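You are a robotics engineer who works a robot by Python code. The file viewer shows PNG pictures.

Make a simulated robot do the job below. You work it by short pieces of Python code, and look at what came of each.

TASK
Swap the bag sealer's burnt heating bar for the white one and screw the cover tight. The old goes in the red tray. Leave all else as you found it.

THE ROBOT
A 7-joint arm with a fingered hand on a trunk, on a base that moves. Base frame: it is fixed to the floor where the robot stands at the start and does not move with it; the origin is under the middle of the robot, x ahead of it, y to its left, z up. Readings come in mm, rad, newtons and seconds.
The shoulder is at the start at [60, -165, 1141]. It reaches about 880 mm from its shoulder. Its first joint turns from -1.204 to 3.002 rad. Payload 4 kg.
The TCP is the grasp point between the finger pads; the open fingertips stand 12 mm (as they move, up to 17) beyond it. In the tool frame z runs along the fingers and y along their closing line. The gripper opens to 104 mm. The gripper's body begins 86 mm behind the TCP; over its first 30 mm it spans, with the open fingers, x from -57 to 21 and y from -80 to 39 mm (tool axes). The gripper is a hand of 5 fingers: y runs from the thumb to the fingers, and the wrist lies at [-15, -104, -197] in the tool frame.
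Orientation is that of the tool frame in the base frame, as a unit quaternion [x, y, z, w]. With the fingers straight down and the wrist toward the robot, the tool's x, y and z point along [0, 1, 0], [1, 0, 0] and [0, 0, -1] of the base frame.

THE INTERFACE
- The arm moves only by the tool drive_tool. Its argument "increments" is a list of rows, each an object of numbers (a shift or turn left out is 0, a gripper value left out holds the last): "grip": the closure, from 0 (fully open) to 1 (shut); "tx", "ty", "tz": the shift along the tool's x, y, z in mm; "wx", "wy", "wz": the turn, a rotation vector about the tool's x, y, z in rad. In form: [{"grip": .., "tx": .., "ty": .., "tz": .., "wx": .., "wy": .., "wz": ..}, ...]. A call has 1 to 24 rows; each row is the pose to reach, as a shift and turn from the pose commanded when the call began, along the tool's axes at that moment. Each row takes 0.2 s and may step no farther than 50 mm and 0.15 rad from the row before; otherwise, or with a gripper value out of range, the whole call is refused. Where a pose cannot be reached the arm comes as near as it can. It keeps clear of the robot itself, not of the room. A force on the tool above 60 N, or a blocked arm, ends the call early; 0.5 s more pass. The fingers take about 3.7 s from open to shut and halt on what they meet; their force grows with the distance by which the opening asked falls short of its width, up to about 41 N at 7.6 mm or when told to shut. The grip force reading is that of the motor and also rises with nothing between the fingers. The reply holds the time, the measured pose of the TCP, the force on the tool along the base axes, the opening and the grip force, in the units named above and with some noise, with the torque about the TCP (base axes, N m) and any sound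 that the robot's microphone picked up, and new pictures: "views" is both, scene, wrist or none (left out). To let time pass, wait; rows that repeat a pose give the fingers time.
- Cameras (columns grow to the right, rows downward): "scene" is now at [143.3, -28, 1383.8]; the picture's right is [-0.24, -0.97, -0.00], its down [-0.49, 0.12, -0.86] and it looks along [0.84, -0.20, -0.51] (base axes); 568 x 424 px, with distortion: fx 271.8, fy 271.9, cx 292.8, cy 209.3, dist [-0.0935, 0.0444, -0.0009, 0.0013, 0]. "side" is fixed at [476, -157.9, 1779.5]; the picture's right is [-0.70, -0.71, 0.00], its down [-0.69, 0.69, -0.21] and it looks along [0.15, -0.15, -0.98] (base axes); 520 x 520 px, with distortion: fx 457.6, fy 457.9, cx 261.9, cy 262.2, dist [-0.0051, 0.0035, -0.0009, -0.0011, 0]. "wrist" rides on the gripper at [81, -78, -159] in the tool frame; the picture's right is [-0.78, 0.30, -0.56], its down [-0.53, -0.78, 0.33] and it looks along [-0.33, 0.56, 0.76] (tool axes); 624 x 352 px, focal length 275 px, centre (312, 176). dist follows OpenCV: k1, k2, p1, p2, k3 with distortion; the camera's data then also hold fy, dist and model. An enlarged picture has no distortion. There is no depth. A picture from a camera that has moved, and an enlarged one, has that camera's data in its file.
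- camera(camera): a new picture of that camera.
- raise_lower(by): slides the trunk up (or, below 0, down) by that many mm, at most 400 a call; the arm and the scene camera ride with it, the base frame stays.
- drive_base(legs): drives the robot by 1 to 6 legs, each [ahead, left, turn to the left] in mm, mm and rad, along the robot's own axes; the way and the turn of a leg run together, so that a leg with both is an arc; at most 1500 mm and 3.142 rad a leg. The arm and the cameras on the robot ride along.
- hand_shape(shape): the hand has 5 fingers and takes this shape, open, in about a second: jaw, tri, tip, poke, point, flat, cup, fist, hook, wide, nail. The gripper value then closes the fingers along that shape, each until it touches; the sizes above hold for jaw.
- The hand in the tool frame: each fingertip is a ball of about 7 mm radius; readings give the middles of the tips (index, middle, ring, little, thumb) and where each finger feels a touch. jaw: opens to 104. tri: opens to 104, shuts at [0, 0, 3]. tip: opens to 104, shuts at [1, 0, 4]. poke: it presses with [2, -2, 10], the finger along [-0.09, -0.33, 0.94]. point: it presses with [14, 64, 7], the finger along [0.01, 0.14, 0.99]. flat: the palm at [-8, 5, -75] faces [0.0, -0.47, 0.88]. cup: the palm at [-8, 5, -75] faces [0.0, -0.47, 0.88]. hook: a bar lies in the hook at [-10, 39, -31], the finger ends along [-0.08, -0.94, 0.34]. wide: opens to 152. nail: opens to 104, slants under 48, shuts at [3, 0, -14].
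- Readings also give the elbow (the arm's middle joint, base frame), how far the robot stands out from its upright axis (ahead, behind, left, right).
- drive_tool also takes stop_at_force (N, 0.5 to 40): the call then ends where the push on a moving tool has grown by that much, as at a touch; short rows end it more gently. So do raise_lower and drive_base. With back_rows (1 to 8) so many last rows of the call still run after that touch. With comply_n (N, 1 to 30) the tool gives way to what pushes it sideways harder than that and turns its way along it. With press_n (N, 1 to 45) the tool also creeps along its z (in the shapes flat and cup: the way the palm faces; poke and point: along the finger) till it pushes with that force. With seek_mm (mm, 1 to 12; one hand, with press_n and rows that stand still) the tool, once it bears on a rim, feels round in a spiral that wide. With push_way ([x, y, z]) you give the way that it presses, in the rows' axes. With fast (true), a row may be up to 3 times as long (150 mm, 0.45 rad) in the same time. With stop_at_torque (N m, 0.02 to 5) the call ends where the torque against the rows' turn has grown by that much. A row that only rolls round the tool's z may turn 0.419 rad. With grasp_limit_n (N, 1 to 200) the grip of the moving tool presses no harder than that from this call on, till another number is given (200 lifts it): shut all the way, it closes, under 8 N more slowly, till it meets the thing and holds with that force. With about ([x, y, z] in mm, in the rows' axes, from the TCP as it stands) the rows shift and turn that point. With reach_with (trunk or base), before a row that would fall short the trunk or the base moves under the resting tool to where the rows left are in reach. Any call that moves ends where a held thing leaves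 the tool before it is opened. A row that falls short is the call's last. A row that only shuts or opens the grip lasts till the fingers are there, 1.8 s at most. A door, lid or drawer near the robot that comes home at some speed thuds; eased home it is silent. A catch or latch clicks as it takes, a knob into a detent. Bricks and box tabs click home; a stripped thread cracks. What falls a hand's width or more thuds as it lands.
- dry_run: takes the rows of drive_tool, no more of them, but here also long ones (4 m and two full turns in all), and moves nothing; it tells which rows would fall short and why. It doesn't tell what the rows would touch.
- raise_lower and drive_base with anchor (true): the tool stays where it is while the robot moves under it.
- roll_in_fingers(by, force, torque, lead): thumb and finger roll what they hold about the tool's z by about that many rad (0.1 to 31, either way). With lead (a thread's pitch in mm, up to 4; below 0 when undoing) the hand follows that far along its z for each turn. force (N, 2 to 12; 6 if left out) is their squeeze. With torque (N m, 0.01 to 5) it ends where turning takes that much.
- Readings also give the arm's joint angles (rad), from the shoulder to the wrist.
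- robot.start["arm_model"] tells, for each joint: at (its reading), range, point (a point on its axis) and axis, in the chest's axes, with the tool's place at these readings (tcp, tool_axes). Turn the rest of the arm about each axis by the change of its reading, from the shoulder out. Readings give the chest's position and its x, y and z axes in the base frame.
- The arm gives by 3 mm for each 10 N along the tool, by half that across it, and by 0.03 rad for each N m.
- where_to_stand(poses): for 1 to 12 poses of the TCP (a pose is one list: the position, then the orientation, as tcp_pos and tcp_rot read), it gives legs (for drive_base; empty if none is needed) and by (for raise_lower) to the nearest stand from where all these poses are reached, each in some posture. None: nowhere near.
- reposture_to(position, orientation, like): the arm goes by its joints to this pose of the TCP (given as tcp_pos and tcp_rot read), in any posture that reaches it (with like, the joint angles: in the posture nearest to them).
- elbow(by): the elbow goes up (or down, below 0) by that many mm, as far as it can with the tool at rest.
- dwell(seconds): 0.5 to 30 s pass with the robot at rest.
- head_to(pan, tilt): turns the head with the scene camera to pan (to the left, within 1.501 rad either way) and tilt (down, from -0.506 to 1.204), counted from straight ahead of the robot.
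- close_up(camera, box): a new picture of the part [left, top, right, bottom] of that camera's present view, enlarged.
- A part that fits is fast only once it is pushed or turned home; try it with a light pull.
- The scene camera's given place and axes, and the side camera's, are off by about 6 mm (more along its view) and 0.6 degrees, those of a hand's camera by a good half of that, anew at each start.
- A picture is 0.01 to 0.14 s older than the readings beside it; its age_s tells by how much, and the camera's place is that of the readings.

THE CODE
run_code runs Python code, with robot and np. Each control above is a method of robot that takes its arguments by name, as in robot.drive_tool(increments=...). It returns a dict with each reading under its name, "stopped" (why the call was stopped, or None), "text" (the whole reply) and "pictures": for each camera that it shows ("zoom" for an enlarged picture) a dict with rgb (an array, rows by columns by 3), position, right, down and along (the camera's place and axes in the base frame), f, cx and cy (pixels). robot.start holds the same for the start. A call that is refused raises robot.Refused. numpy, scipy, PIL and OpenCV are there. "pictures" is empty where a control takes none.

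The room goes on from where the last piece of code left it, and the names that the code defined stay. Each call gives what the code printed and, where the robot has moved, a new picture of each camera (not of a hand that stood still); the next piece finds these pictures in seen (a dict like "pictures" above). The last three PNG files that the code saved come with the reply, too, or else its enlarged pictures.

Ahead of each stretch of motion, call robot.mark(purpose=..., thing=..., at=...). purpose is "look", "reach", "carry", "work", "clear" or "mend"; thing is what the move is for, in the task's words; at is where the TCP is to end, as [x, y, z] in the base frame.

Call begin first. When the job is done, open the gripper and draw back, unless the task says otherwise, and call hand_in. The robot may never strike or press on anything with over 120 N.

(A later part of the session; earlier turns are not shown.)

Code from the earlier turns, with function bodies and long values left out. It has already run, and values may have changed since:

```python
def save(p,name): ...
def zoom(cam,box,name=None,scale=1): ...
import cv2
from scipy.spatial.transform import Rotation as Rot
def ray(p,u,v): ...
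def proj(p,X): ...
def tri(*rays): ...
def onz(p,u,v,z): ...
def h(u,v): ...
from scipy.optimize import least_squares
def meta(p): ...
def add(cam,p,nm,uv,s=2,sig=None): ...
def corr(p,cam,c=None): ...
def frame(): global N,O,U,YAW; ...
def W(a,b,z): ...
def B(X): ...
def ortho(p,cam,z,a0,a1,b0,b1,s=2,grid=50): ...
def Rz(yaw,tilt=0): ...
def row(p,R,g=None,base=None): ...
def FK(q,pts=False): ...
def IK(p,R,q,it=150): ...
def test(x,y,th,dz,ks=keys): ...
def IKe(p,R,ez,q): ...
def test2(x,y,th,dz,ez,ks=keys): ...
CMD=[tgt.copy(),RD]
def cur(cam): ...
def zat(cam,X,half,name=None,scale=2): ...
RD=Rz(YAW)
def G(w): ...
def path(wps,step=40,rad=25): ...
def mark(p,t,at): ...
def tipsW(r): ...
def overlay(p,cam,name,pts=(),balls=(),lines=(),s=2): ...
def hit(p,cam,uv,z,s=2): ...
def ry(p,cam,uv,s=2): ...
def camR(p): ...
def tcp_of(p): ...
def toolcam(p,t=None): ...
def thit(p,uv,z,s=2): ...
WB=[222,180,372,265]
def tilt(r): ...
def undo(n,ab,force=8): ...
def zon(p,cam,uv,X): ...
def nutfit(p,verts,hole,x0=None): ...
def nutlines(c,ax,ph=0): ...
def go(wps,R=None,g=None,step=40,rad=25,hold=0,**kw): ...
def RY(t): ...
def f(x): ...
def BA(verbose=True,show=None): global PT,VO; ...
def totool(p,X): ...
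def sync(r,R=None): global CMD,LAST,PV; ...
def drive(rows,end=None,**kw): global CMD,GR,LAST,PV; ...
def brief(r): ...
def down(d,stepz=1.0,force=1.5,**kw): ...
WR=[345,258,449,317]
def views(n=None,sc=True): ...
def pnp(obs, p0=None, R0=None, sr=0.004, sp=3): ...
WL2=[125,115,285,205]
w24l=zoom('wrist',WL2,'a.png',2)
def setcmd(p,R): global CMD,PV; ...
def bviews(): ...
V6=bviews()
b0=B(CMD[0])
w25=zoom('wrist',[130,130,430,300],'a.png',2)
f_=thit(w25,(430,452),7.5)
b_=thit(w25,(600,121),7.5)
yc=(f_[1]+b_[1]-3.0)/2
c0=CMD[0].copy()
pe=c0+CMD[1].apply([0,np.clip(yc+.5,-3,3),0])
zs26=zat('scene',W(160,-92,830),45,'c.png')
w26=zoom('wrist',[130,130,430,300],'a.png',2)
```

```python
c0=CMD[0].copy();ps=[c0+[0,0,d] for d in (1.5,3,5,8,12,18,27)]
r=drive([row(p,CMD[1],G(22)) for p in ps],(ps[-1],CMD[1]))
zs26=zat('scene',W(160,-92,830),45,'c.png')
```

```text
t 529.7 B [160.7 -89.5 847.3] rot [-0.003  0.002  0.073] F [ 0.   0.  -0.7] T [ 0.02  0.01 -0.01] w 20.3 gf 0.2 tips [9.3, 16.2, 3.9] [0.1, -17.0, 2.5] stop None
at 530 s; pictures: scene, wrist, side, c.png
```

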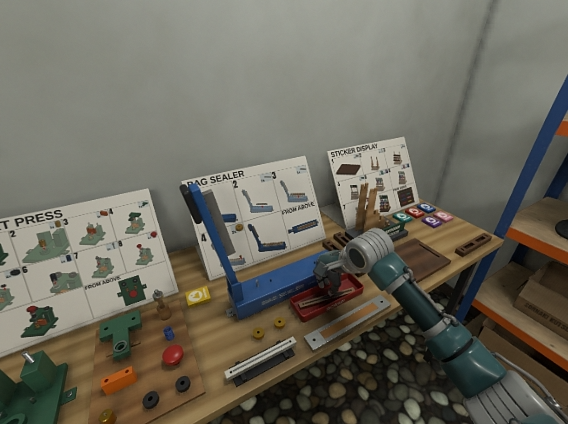

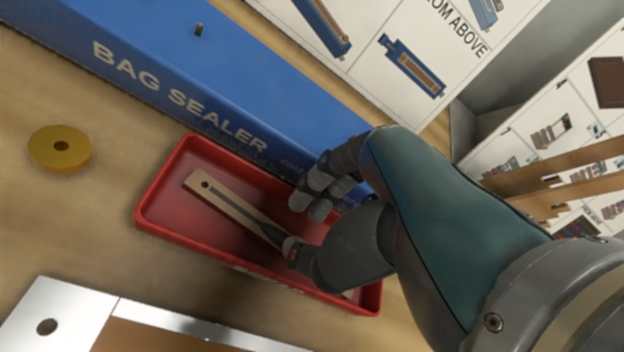

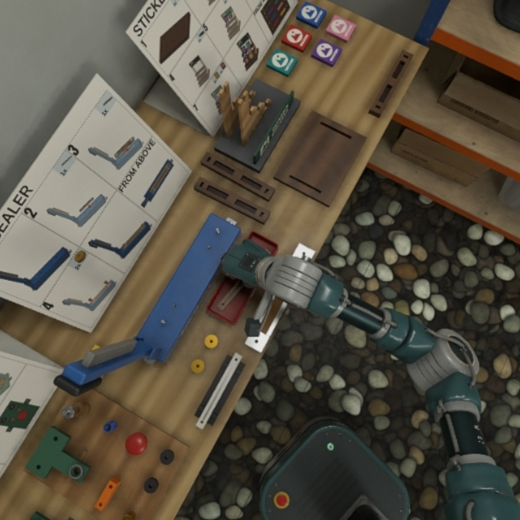

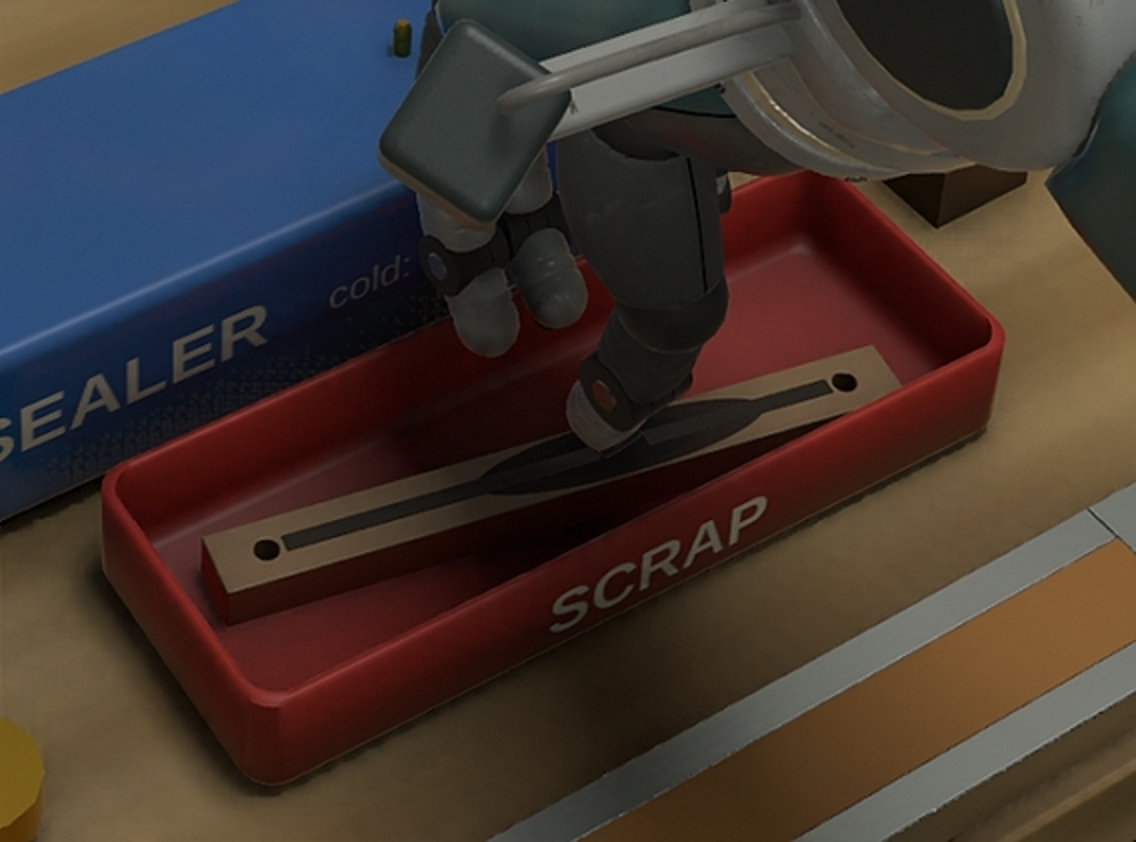

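```python
RW=RY(-.0086)
print(robot.dry_run(increments=[row(W(150,-95,868),RW),row(W(-64.3,-161.7,862),RW),row(W(-64.3,-161.7,823),RW)])['text'].split('\n')[0])
mark('reach','white heating bar',W(-64.3,-161.7,824))
r=go([W(150,-95,868),W(-64.3,-161.7,866),W(-64.3,-161.7,840)],RW,G(27),step=32,rad=25)
print(r['joint angles'])
V7={'l':zoom('wrist',WL2,'a.png',2),'m':zoom('wrist',WB,'b.png',2),'r':zoom('wrist',WR,'c.png',2)}
```

```text
every row is in reach
t 532.5 B [ -65.6 -163.5  839.5] rot [ 0.003  0.    -0.01 ] F [-0.2  0.7  0.4] T [-0.02  0.01 -0.01] w 27.2 gf 0.1 tips [8.6, 21.1, 4.1] [0.0, -21.3, 3.1] stop None
[0.525, 0.496, -0.677, 2.131, 0.433, -1.595, 0.588]
at 533 s; pictures: scene, wrist, side, a.png, b.png, c.png
```

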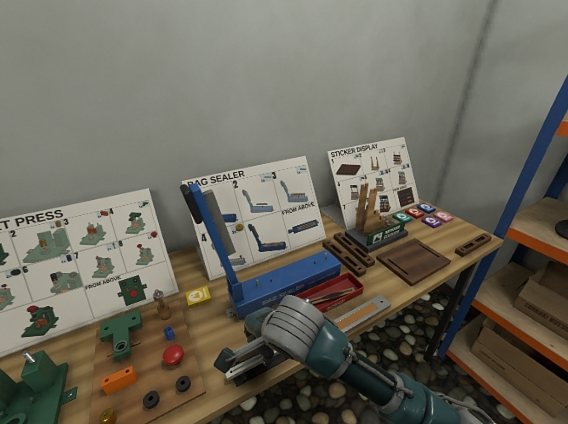

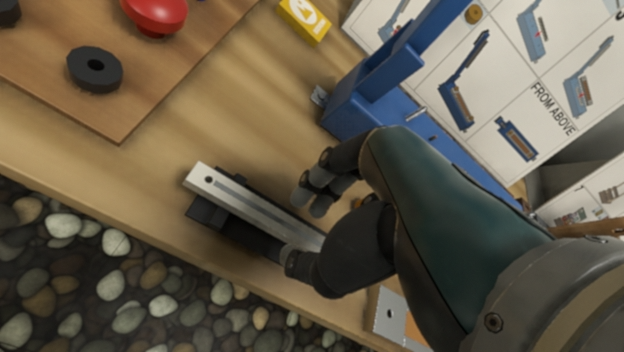

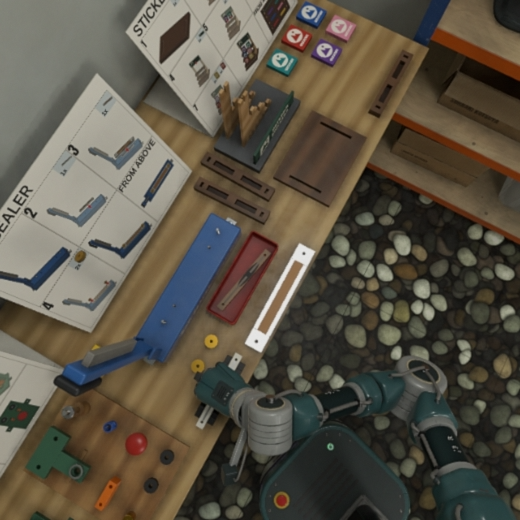

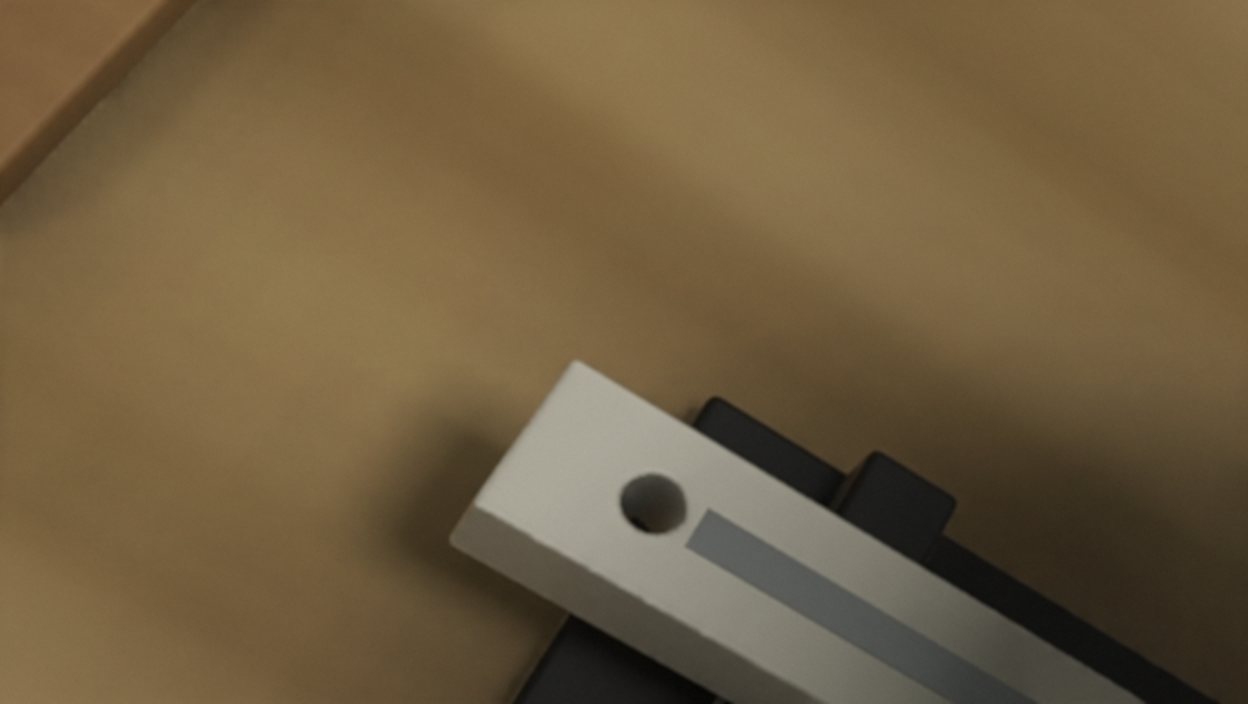

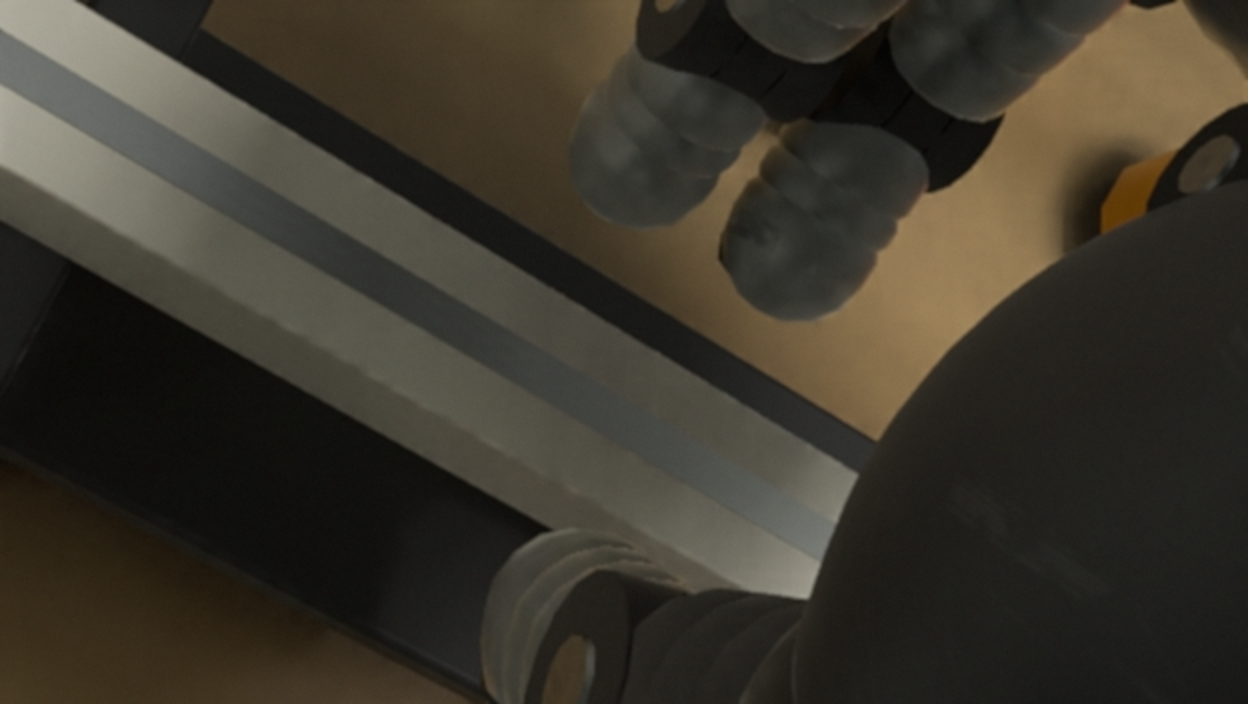

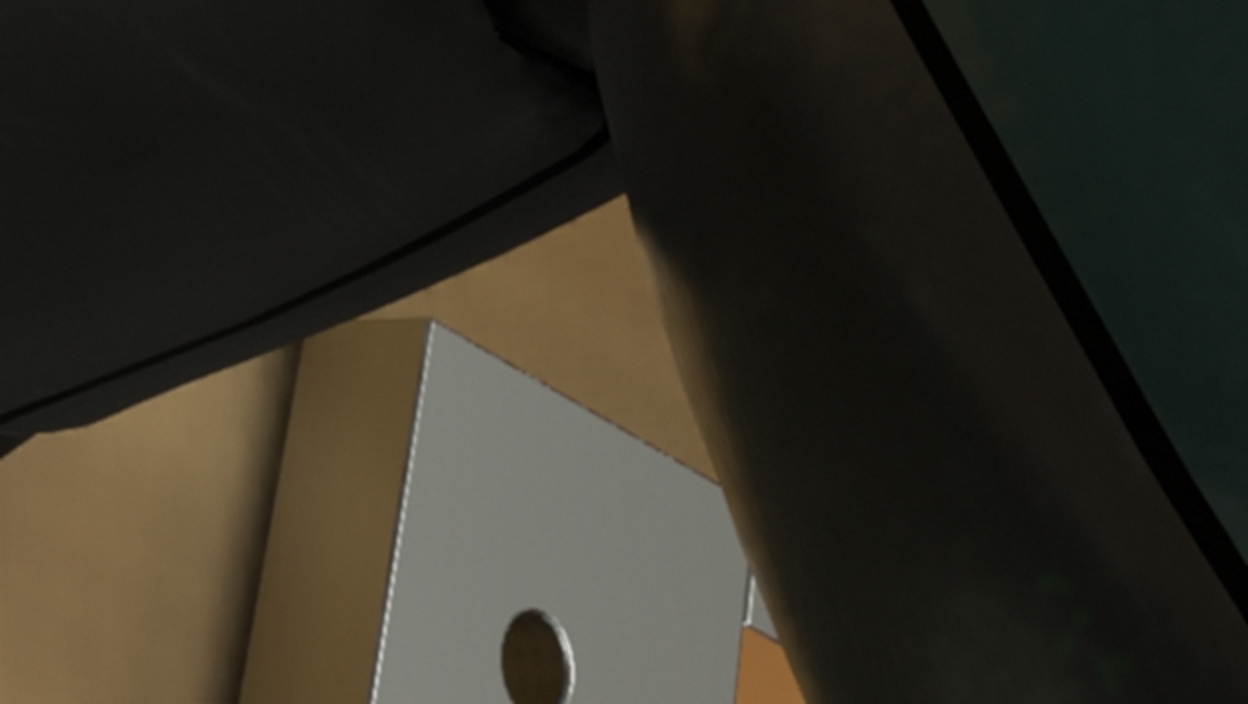

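```python
zt=15.6
hl=thit(V7['l'],(653,503),zt);s1=thit(V7['m'],(0,56),zt);s2=thit(V7['m'],(828,541),zt);print(hl,s1,s2,np.linalg.norm(thit(V7['l'],(576,358),zt)-thit(V7['l'],(473,503),zt)))
print(np.linalg.norm(thit(w24l,(579,386),14.5)-thit(w24l,(475,535),14.5)))
yaw=np.arctan2(hl[1]-s2[1],hl[0]-s2[0]);cen=hl-69.9*np.array([np.cos(yaw),np.sin(yaw),0]);print(yaw,cen)
pe=CMD[0]+CMD[1].apply(cen+[0,0.7,-0.4]);Re=RY((RD.inv()*CMD[1]).as_rotvec()[2]+yaw);print(B(pe))
r=go([pe],Re,G(23),step=5,stop_at_force=3)
r=drive([dict(grip=1.0)],tuple(CMD),grasp_limit_n=12);print(r['fingertips'])
V8={'l':zoom('wrist',WL2,'a.png',2),'m':zoom('wrist',WB,'b.png',2),'r':zoom('wrist',WR,'c.png',2)}
```

```text
[69.814  2.162 15.6  ] [60.172  2.274 15.6  ] [-28.237   2.334  15.6  ] 15.859657793485027
15.939350896159722
-0.0017557851486700374 [-0.086  2.284 15.6  ]
[ -64.741 -159.417  824.611]
t 533.9 B [ -62.  -160.6  824.3] rot [ 0.003  0.    -0.009] F [-0.4  0.5  0. ] T [ 0.03 -0.01  0.01] w 22.9 gf 0.1 tips [9.7, 19.2, 4.9] [-0.2, -19.4, 2.8] stop None
t 535.3 B [ -62.4 -160.4  824.2] rot [ 0.003  0.    -0.009] F [-0.4 -0.3  0. ] T [-0.01 -0.01 -0.02] w 12.6 gf 11.8 tips [7.6, 11.8, 3.2] [0.2, -13.8, 3.2] stop None
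    mean force: [0.01, 0.13, 0.25]
    touch: [[8.2, 6.8, 3.7], [-8.0, 7.2, 4.6], -, -, [0.2, -8.7, 3.2]]
[[7.6, 11.8, 3.2], [-9.2, 11.9, 4.2], [-23.9, -6.5, -59.8], [-34.7, -8.5, -65.5], [0.2, -13.8, 3.2]]
at 535 s; pictures: scene, wrist, side, a.png, b.png, c.png
```

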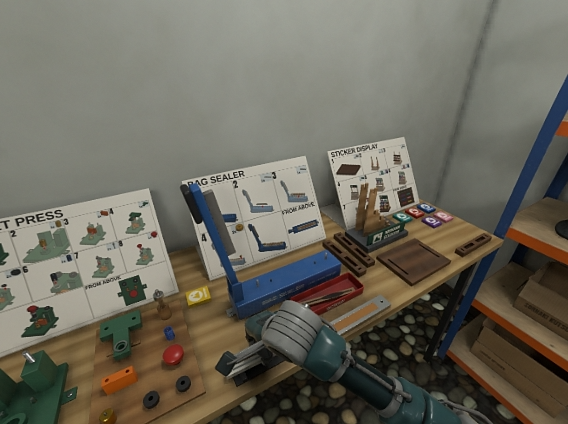

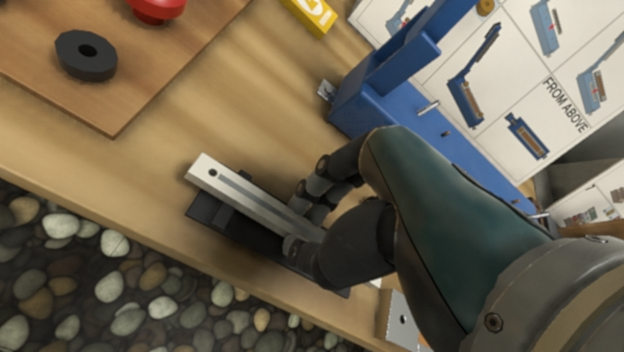

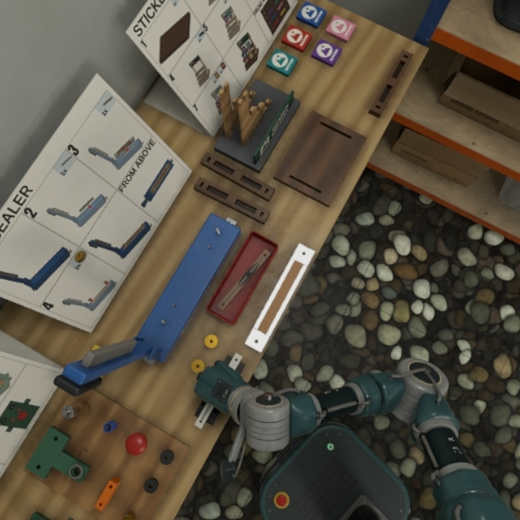

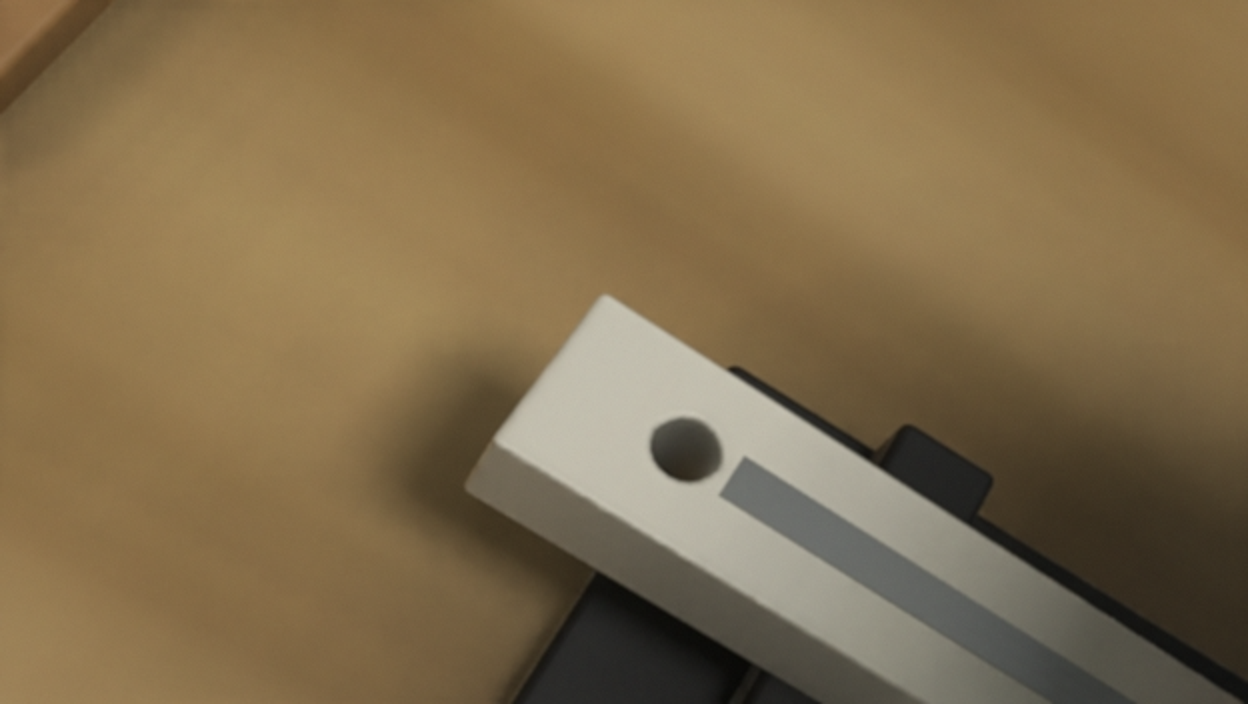

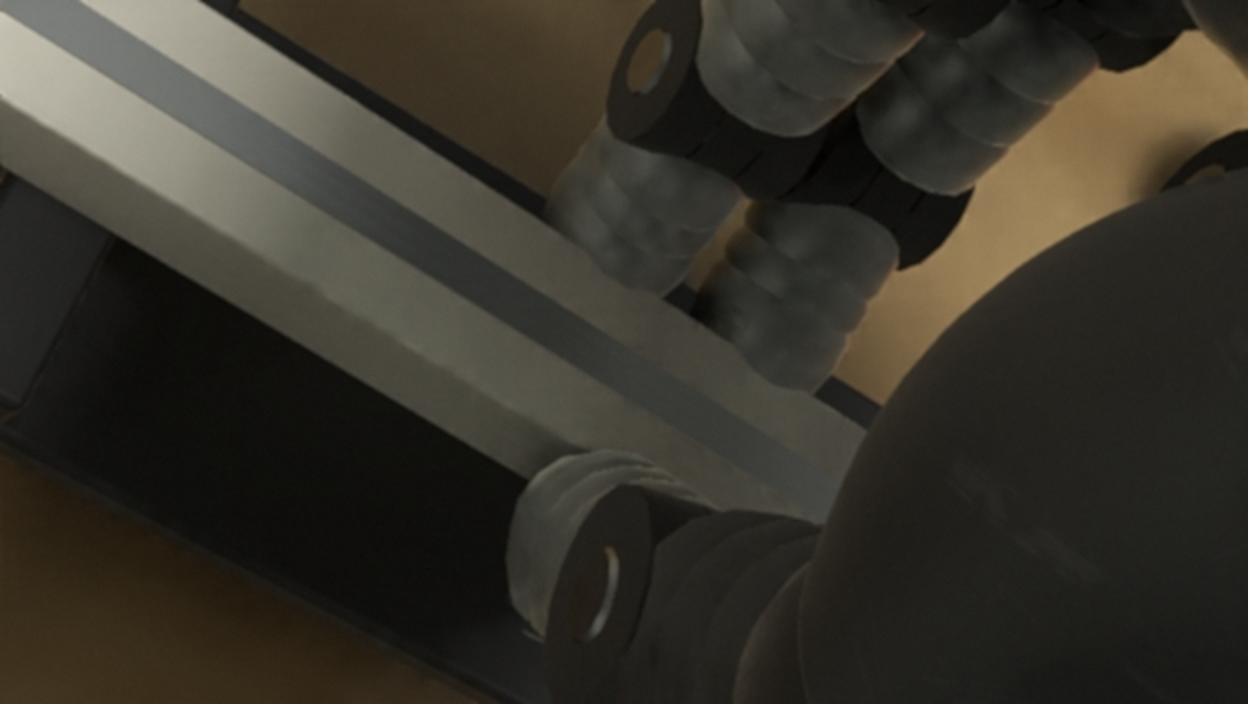

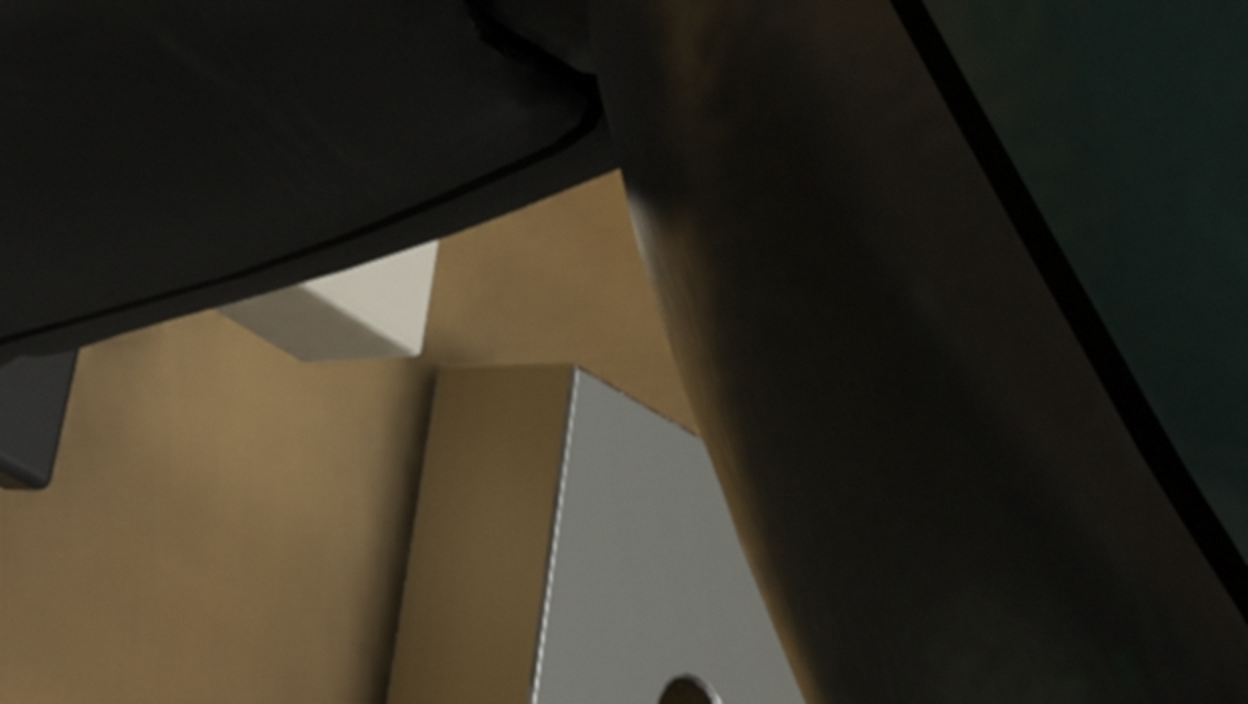

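```python
mark('carry','white heating bar onto the pins',W(109.5,0,867.5))
b0=B(CMD[0])
r=go([W(b0[0],b0[1],880),W(80,-50,908),W(109.5,0,908),W(109.5,0,882)],RD,step=24,rad=30,grasp_limit_n=12)
V9=bviews()
def bigs(V,y0=130,y1=630):
    save(np.vstack([cv2.resize(V[k]['rgb'],None,fx=2,fy=2,interpolation=cv2.INTER_CUBIC)[y0:y1] for k in ('sl','sr')]),'c.png')
    overlay(V['r'],'wrist','b.png')
bigs(V9,100,600)
```

```text
t 539.4 B [108.8   0.7 881.8] rot [ 0.002 -0.001 -0.003] F [-1.5  0.4 -1. ] T [-0.01 -0.03 -0.01] w 10.7 gf 12.0 tips [9.7, 11.8, 4.0] [0.2, -13.8, 3.2] stop None
    touch: [[8.9, 7.5, 4.0], [-7.9, 6.2, 4.1], -, -, [-0.7, -9.1, 2.9]]
at 539 s; pictures: scene, wrist, side, a.png, c.png, b.png
```

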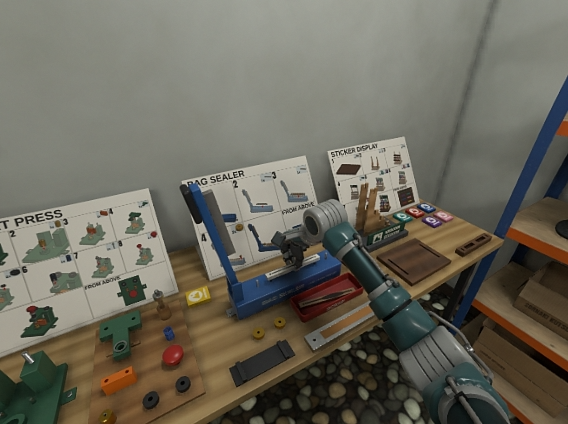

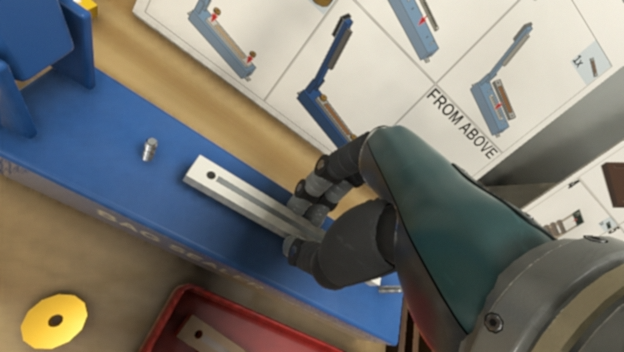

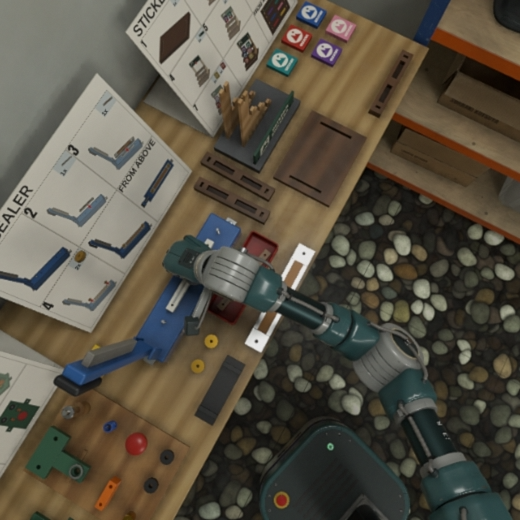

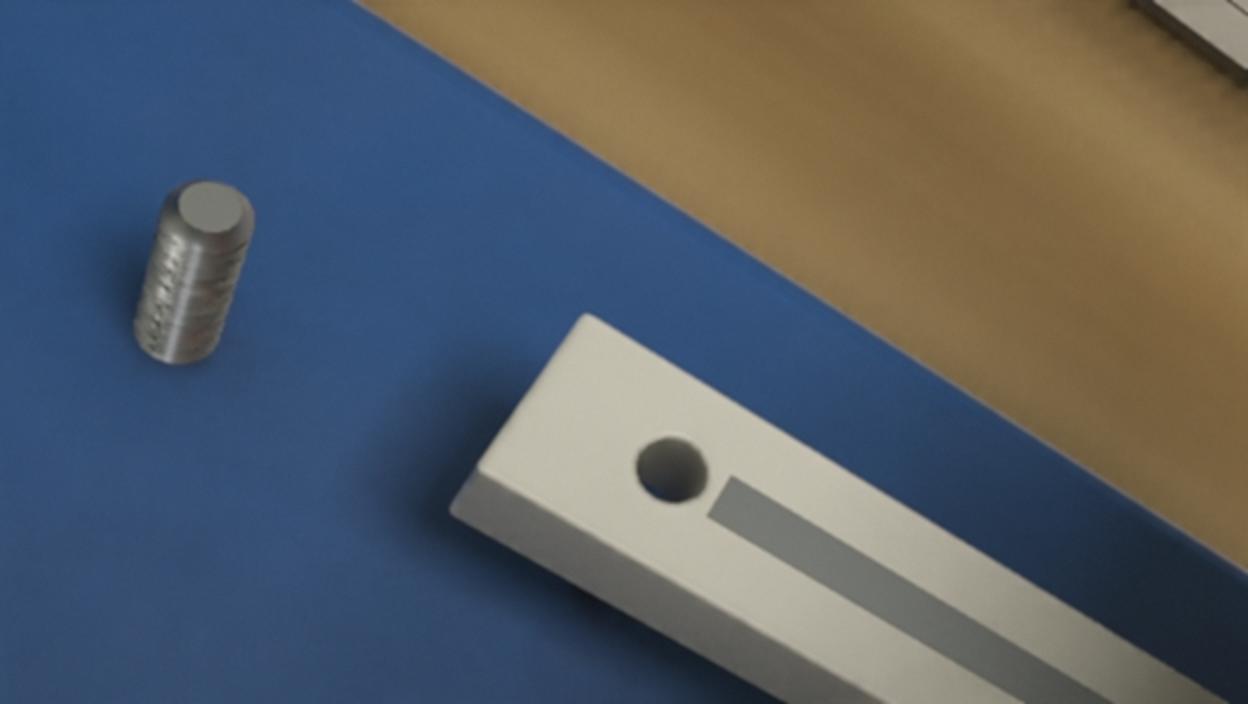

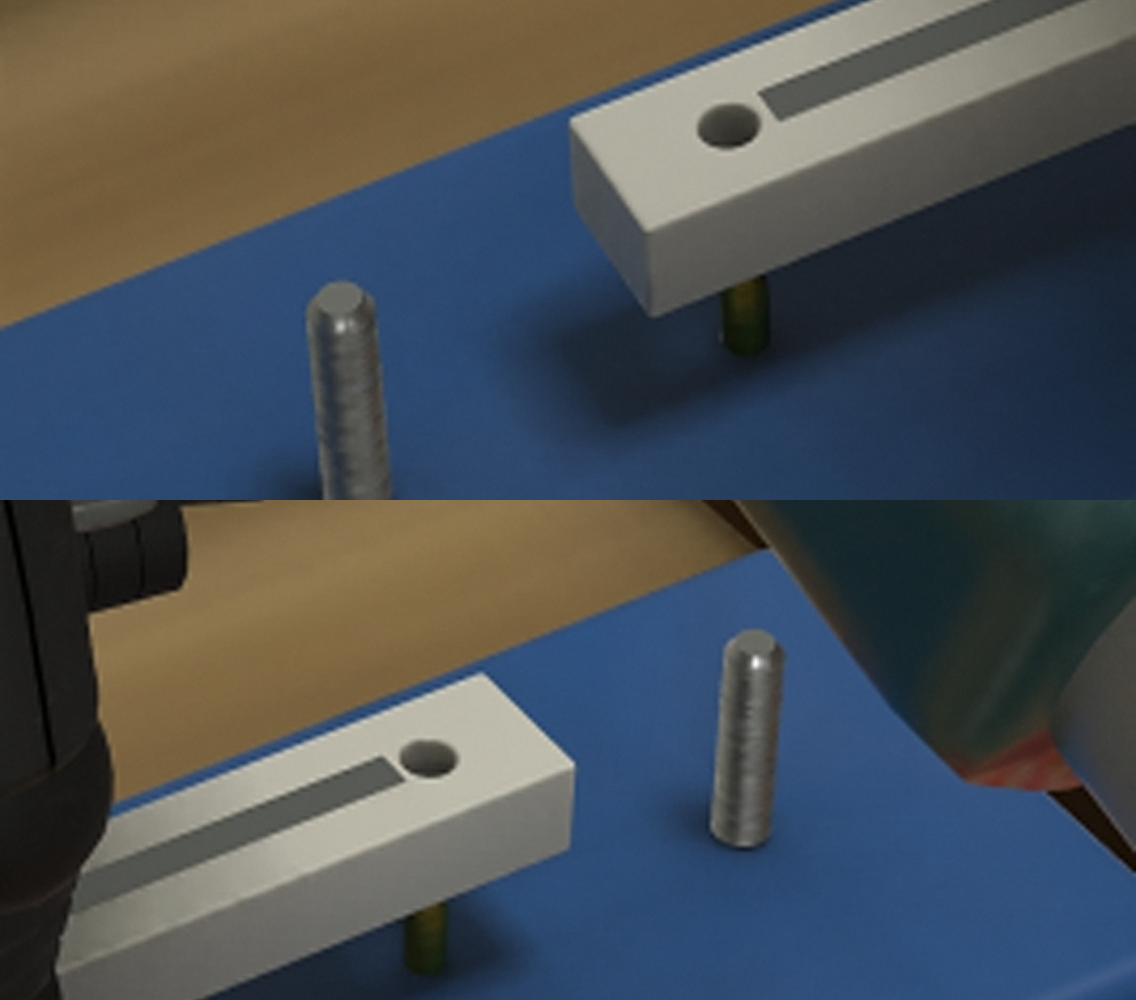

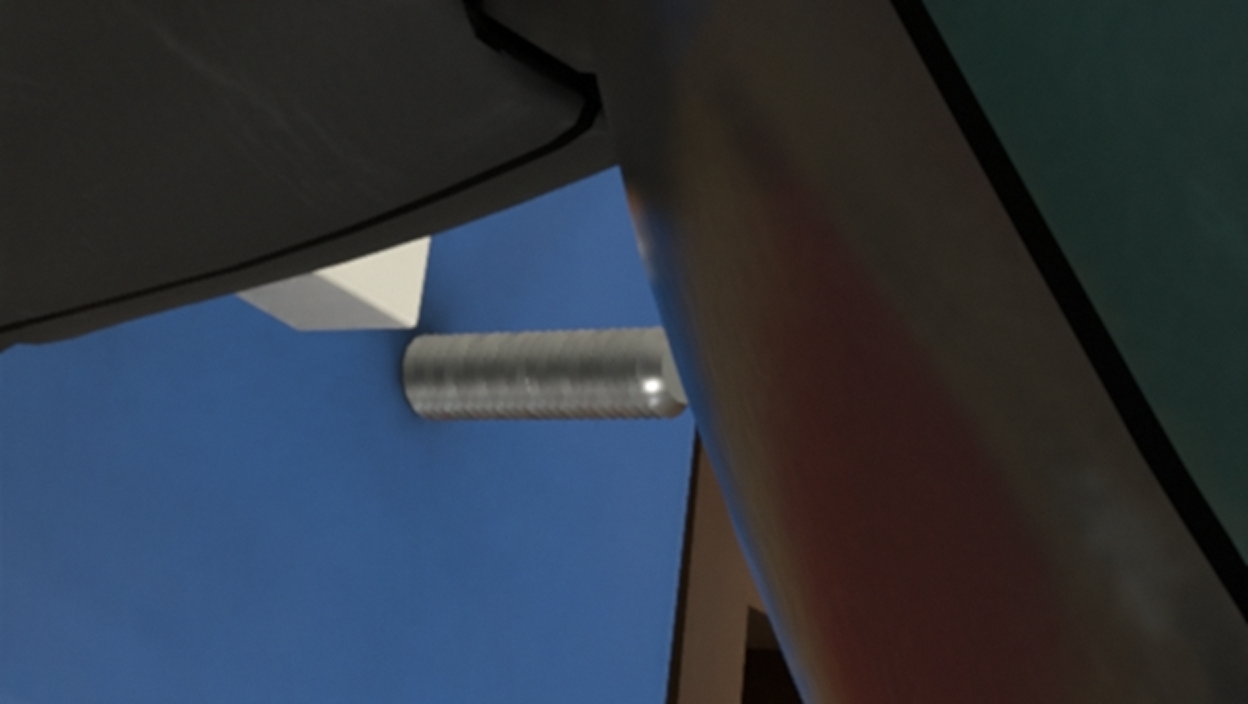

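```python
PT['baseR'][2]=855.2;PT['baseL']=PT['studL'].copy();PT['baseL'][2]=855.2
def sray(p,uv,ref,refuv):
    q=corr(p,'scene');d=proj(q,PT[ref])[0]-np.array(h(*refuv));return ray(q,*(np.array(h(*uv))+d))
def wray(p,uv,P,R):
    o,d=ray(toolcam(p),*h(*uv));return P+R.apply(o),R.apply(d)
MB=np.stack([U,N,[0,0,1.]],1)
def objfit(obs,x0):
    def f(x):
        R=Rot.from_rotvec(x[3:]);return np.concatenate([np.cross(W(*(x[:3]+R.apply(m)))-o,d) for m,(o,d) in obs]+[x[3:4]*1])
    s=least_squares(f,np.r_[x0,0,0,0],x_scale=[1,1,1,.01,.01,.01]);print('obj',s.x[:3].round(2),s.x[3:].round(4),'maxres',np.abs(s.fun).max().round(2));return s.x
p_,R_=pnp([(V9['l'],(211,207),PT['studL']),(V9['l'],(176,328),PT['baseL']),(V9['r'],(427,378),PT['baseR']),(V9['r'],(683,372),PT['studR'])],sr=.002,sp=1.0)
L_,Wd_=81.7,7.9
SL=lambda uv:sray(V9['sl'],(uv[0],uv[1]+100),'studL',(341,298+100));SR=lambda uv:sray(V9['sr'],(uv[0],uv[1]-400),'studR',(755,643-400))
x=objfit([((-69.9,0,0),SL((729,125))),((-L_,Wd_,0),SL((569,120))),((-L_,-Wd_,0),SL((649,233))),((-L_,-Wd_,-10.8),SL((652,318))),
 ((69.9,0,0),SR((428,758))),((L_,Wd_,0),SR((485,673))),((L_,-Wd_,0),SR((576,765))),((L_,-Wd_,-10.8),SR((571,848))),
 ((-69.9,0,0),wray(V9['l'],(672,469),p_,R_)),((-L_,Wd_,0),wray(V9['l'],(586,311),p_,R_)),((-L_,-Wd_,0),wray(V9['l'],(476,467),p_,R_)),((-L_,-Wd_,-10.8),wray(V9['l'],(448,512),p_,R_)),
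 ((L_,-Wd_,0),wray(V9['r'],(417,329),p_,R_)),((L_,-Wd_,-10.8),wray(V9['r'],(298,331),p_,R_))],[108,0,880])
for m in (-69.9,69.9): print(x[:3]+Rot.from_rotvec(x[3:]).apply([m,0,-11]))
print(B(PT['pinL']),B(PT['pinR']))
```

```text
pnp [108.79   0.65 881.45] [ 0.001 -0.001 -0.001] maxres 0.14847208629754505
obj [107.83  -0.54 880.96] [0.013 0.005 0.006] maxres 0.25
[ 37.867  -0.814 870.341]
[177.662   0.015 869.578]
[ 38.503  -0.566 864.057] [178.384  -0.32  864.026]
at 539 s; pictures: none, as the robot has not moved
```

```python
def align(x,tgt,p_,R_,yaw0=0.0017,roll=0):
    # rigid move that takes object pose x to tgt (a,b,z), level
    dR=Rot.from_rotvec(MB@np.array([-x[3]*roll,-x[4],yaw0-x[5]]))
    return W(*tgt)+dR.apply(p_-W(*x[:3])),dR*R_
setcmd(p_,R_)
pe,Re=align(x,(108.44,-0.44,876.8),p_,R_);print(B(pe))
r=go([pe],Re,step=2,stop_at_force=2.5,grasp_limit_n=12)
V10=bviews();bigs(V10,100,600)
```

```text
[109.403   0.749 877.298]
t 540.5 B [110.3  -0.1 878.9] rot [ 0.     0.    -0.001] F [-0.6  1.4 -1.5] T [ 0.01  0.03 -0.01] w 10.7 gf 12.7 tips [9.7, 11.8, 4.0] [0.2, -13.8, 3.2] stop None
    touch: [[8.5, 7.4, 4.1], [-7.5, 7.4, 3.9], -, -, [-1.1, -9.2, 4.0]]
at 541 s; pictures: scene, wrist, side, a.png, c.png, b.png
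```

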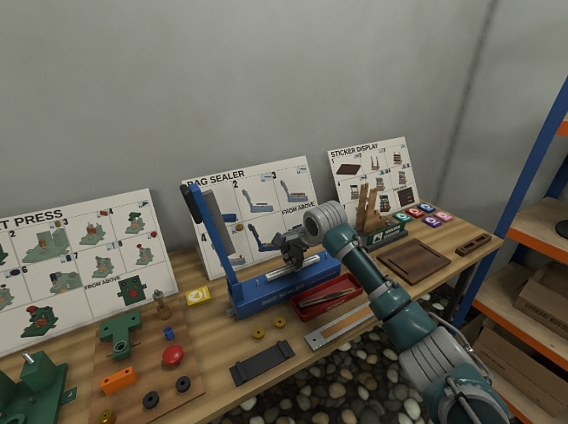

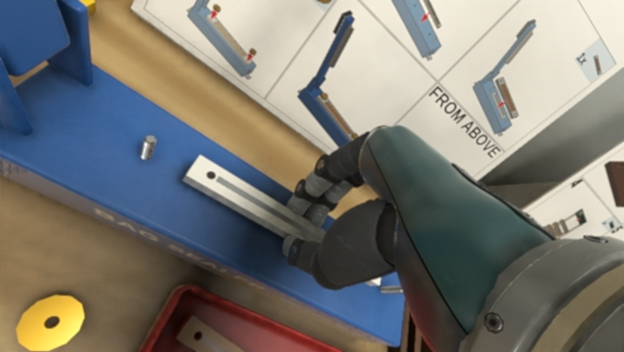

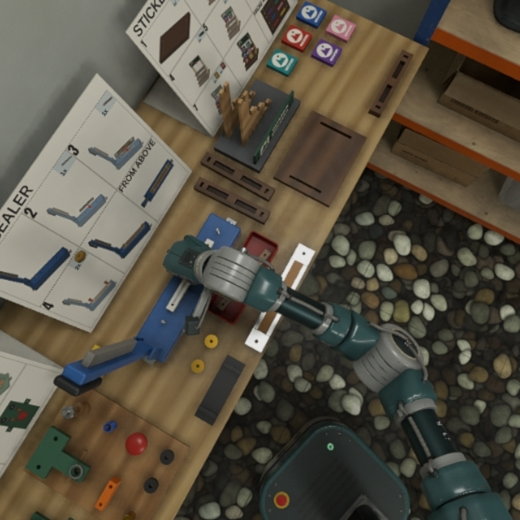

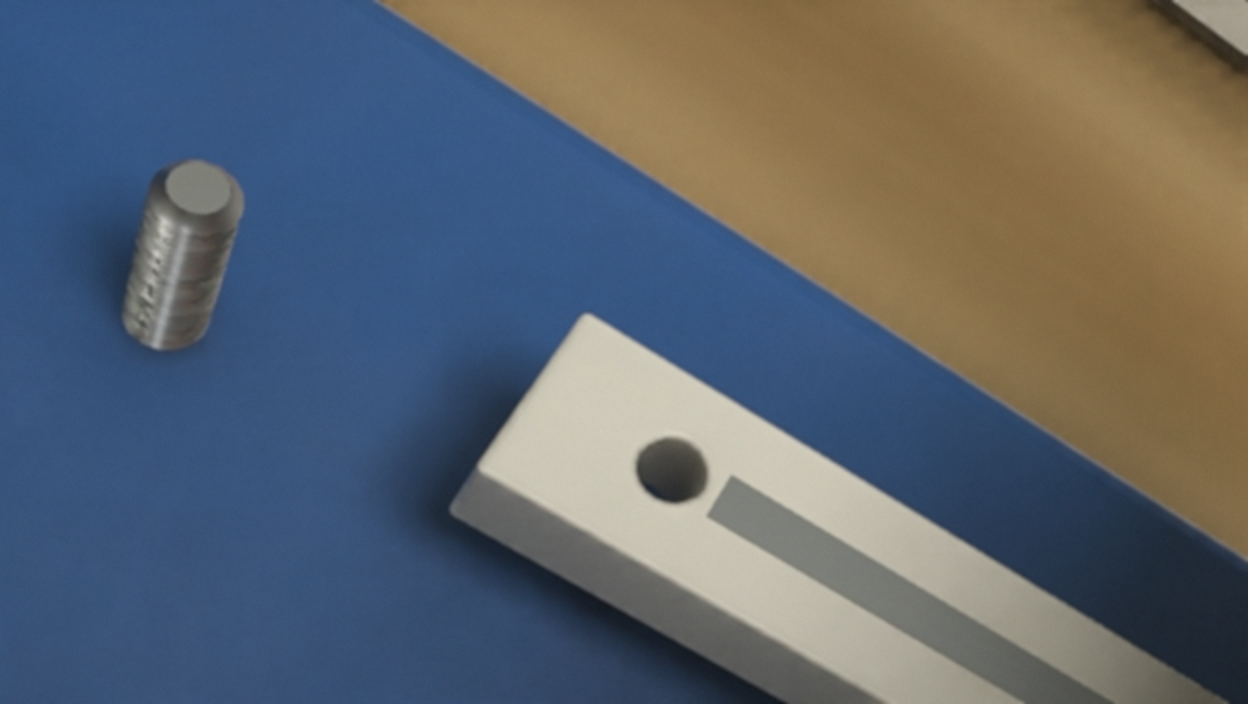

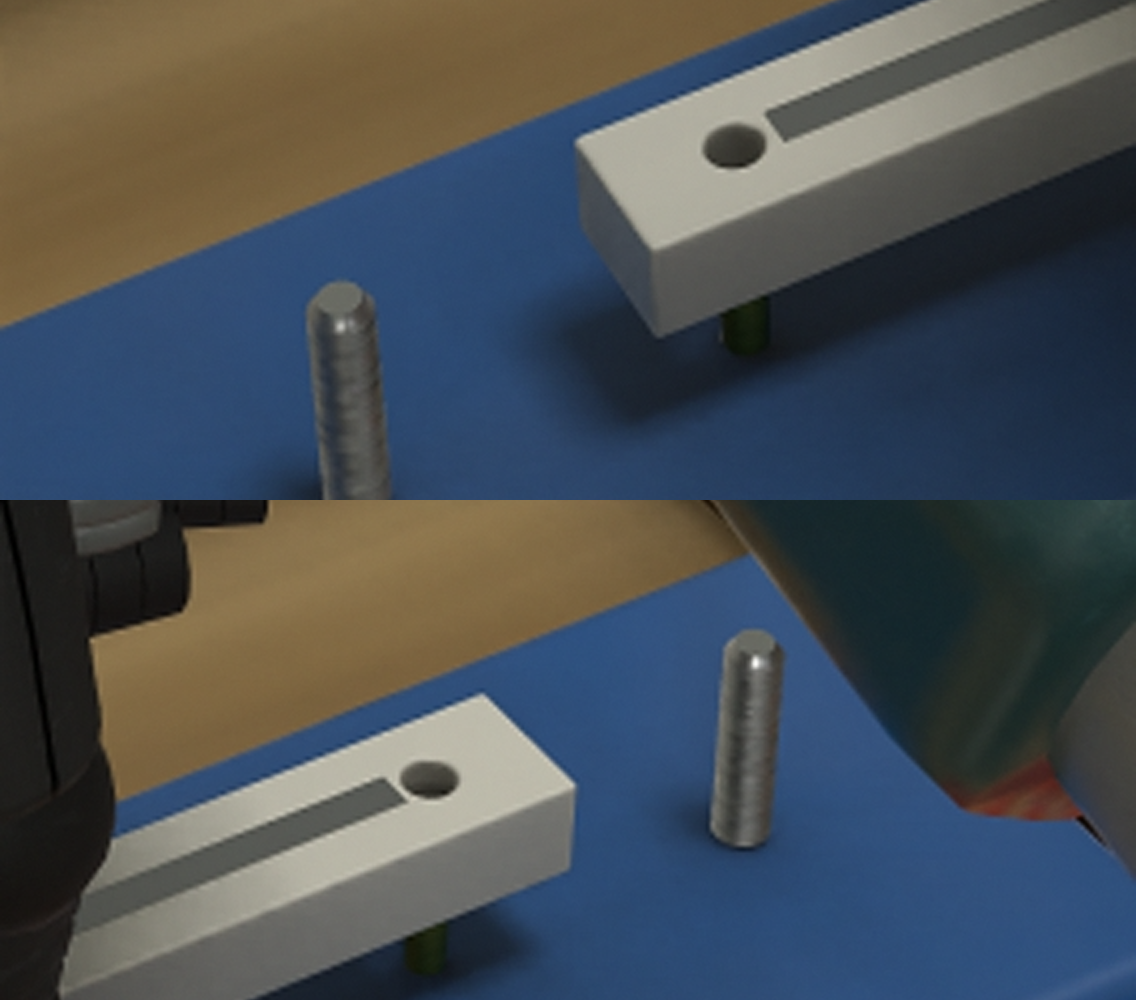

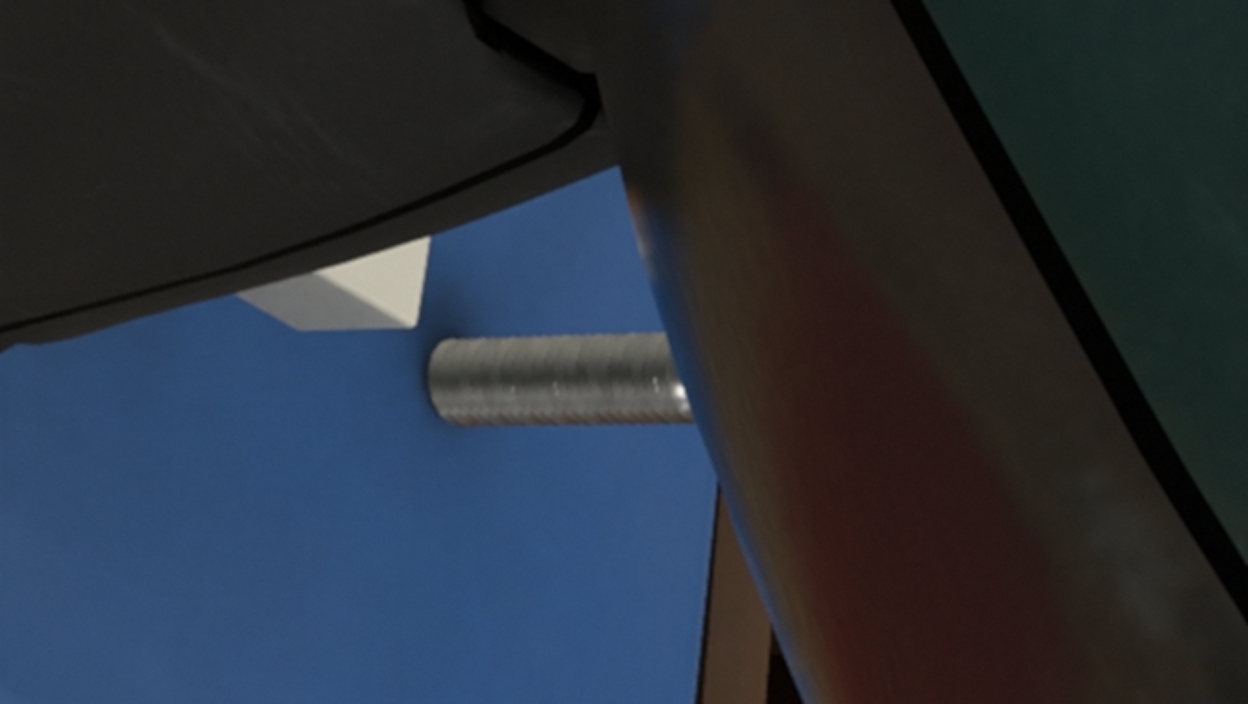

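```python
V=V10
p_,R_=pnp([(V['l'],(198,188),PT['studL']),(V['l'],(166,315),PT['baseL']),(V['r'],(452,382),PT['baseR'])],sr=.002,sp=1.0)
SL=lambda uv:sray(V['sl'],(uv[0],uv[1]+100),'studL',(341,298+100));SR=lambda uv:sray(V['sr'],(uv[0],uv[1]-400),'studR',(755,643-400))
x=objfit([((-69.9,0,0),SL((735,145))),((-L_,Wd_,0),SL((575,140))),((-L_,-Wd_,0),SL((655,253))),((-L_,-Wd_,-10.8),SL((659,338))),
 ((69.9,0,0),SR((429,779))),((L_,Wd_,0),SR((485,693))),((L_,-Wd_,0),SR((577,786))),((L_,-Wd_,-10.8),SR((571,870))),
 ((-69.9,0,0),wray(V['l'],(672,469),p_,R_)),((-L_,Wd_,0),wray(V['l'],(586,311),p_,R_)),((-L_,-Wd_,0),wray(V['l'],(476,467),p_,R_)),((-L_,-Wd_,-10.8),wray(V['l'],(448,512),p_,R_)),
 ((L_,-Wd_,0),wray(V['r'],(417,329),p_,R_)),((L_,-Wd_,-10.8),wray(V['r'],(298,331),p_,R_))],[108,0,878])
err=[x[:3]+Rot.from_rotvec(x[3:]).apply([m,0,-11])-B(PT[n]) for m,n in ((-69.9,'pinL'),(69.9,'pinR'))];print(err)
if max(np.linalg.norm(e[:2]) for e in err)<0.8:
    setcmd(p_,R_)
    r=down(x[2]-866.1+1.2,stepz=1.0,force=3.5,grasp_limit_n=12)
    V11=bviews();bigs(V11,130,630)
```

```text
pnp [109.47   1.43 878.06] [ 0.001 -0.003  0.001] maxres 0.07959483183871896
obj [108.55   0.18 877.58] [0.012 0.005 0.005] maxres 0.2
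[array([0.088, 0.51 , 2.909]), array([0.003, 1.01 , 2.18 ])]
at 541 s; pictures: none, as the robot has not moved
```

```python
setcmd(p_,R_)
Re=Rot.from_rotvec([0,0,-.002])*R_
ps=[p_-0.7*N-[0,0,d] for d in np.r_[0.5,1.2,2,2.8,3.6,4.5,5.5,6.5,7.5,8.5,9.5,10.5,11.3,12,12.7]]
r=drive([row(p,Re) for p in ps],(ps[-1],Re),stop_at_force=3.5,grasp_limit_n=12)
V11=bviews();bigs(V11,130,630)
```

```text
t 544.9 B [109.6   1.2 866.7] rot [ 0.002 -0.001 -0.001] F [ 0.6 -0.6 -0.5] T [0.02 0.   0.03] w 10.4 gf 11.8 tips [9.7, 11.8, 4.0] [0.2, -13.8, 3.2] stop stopped in row 15: the force on the tool changed by as much as was asked; the commanded pose now lies on the row's line, as far along as the tool got
    touch: [[7.7, 8.3, 4.5], [-8.5, 7.1, 4.1], -, -, [-0.2, -8.9, 2.7]]
at 545 s; pictures: scene, wrist, side, a.png, c.png, b.png
```

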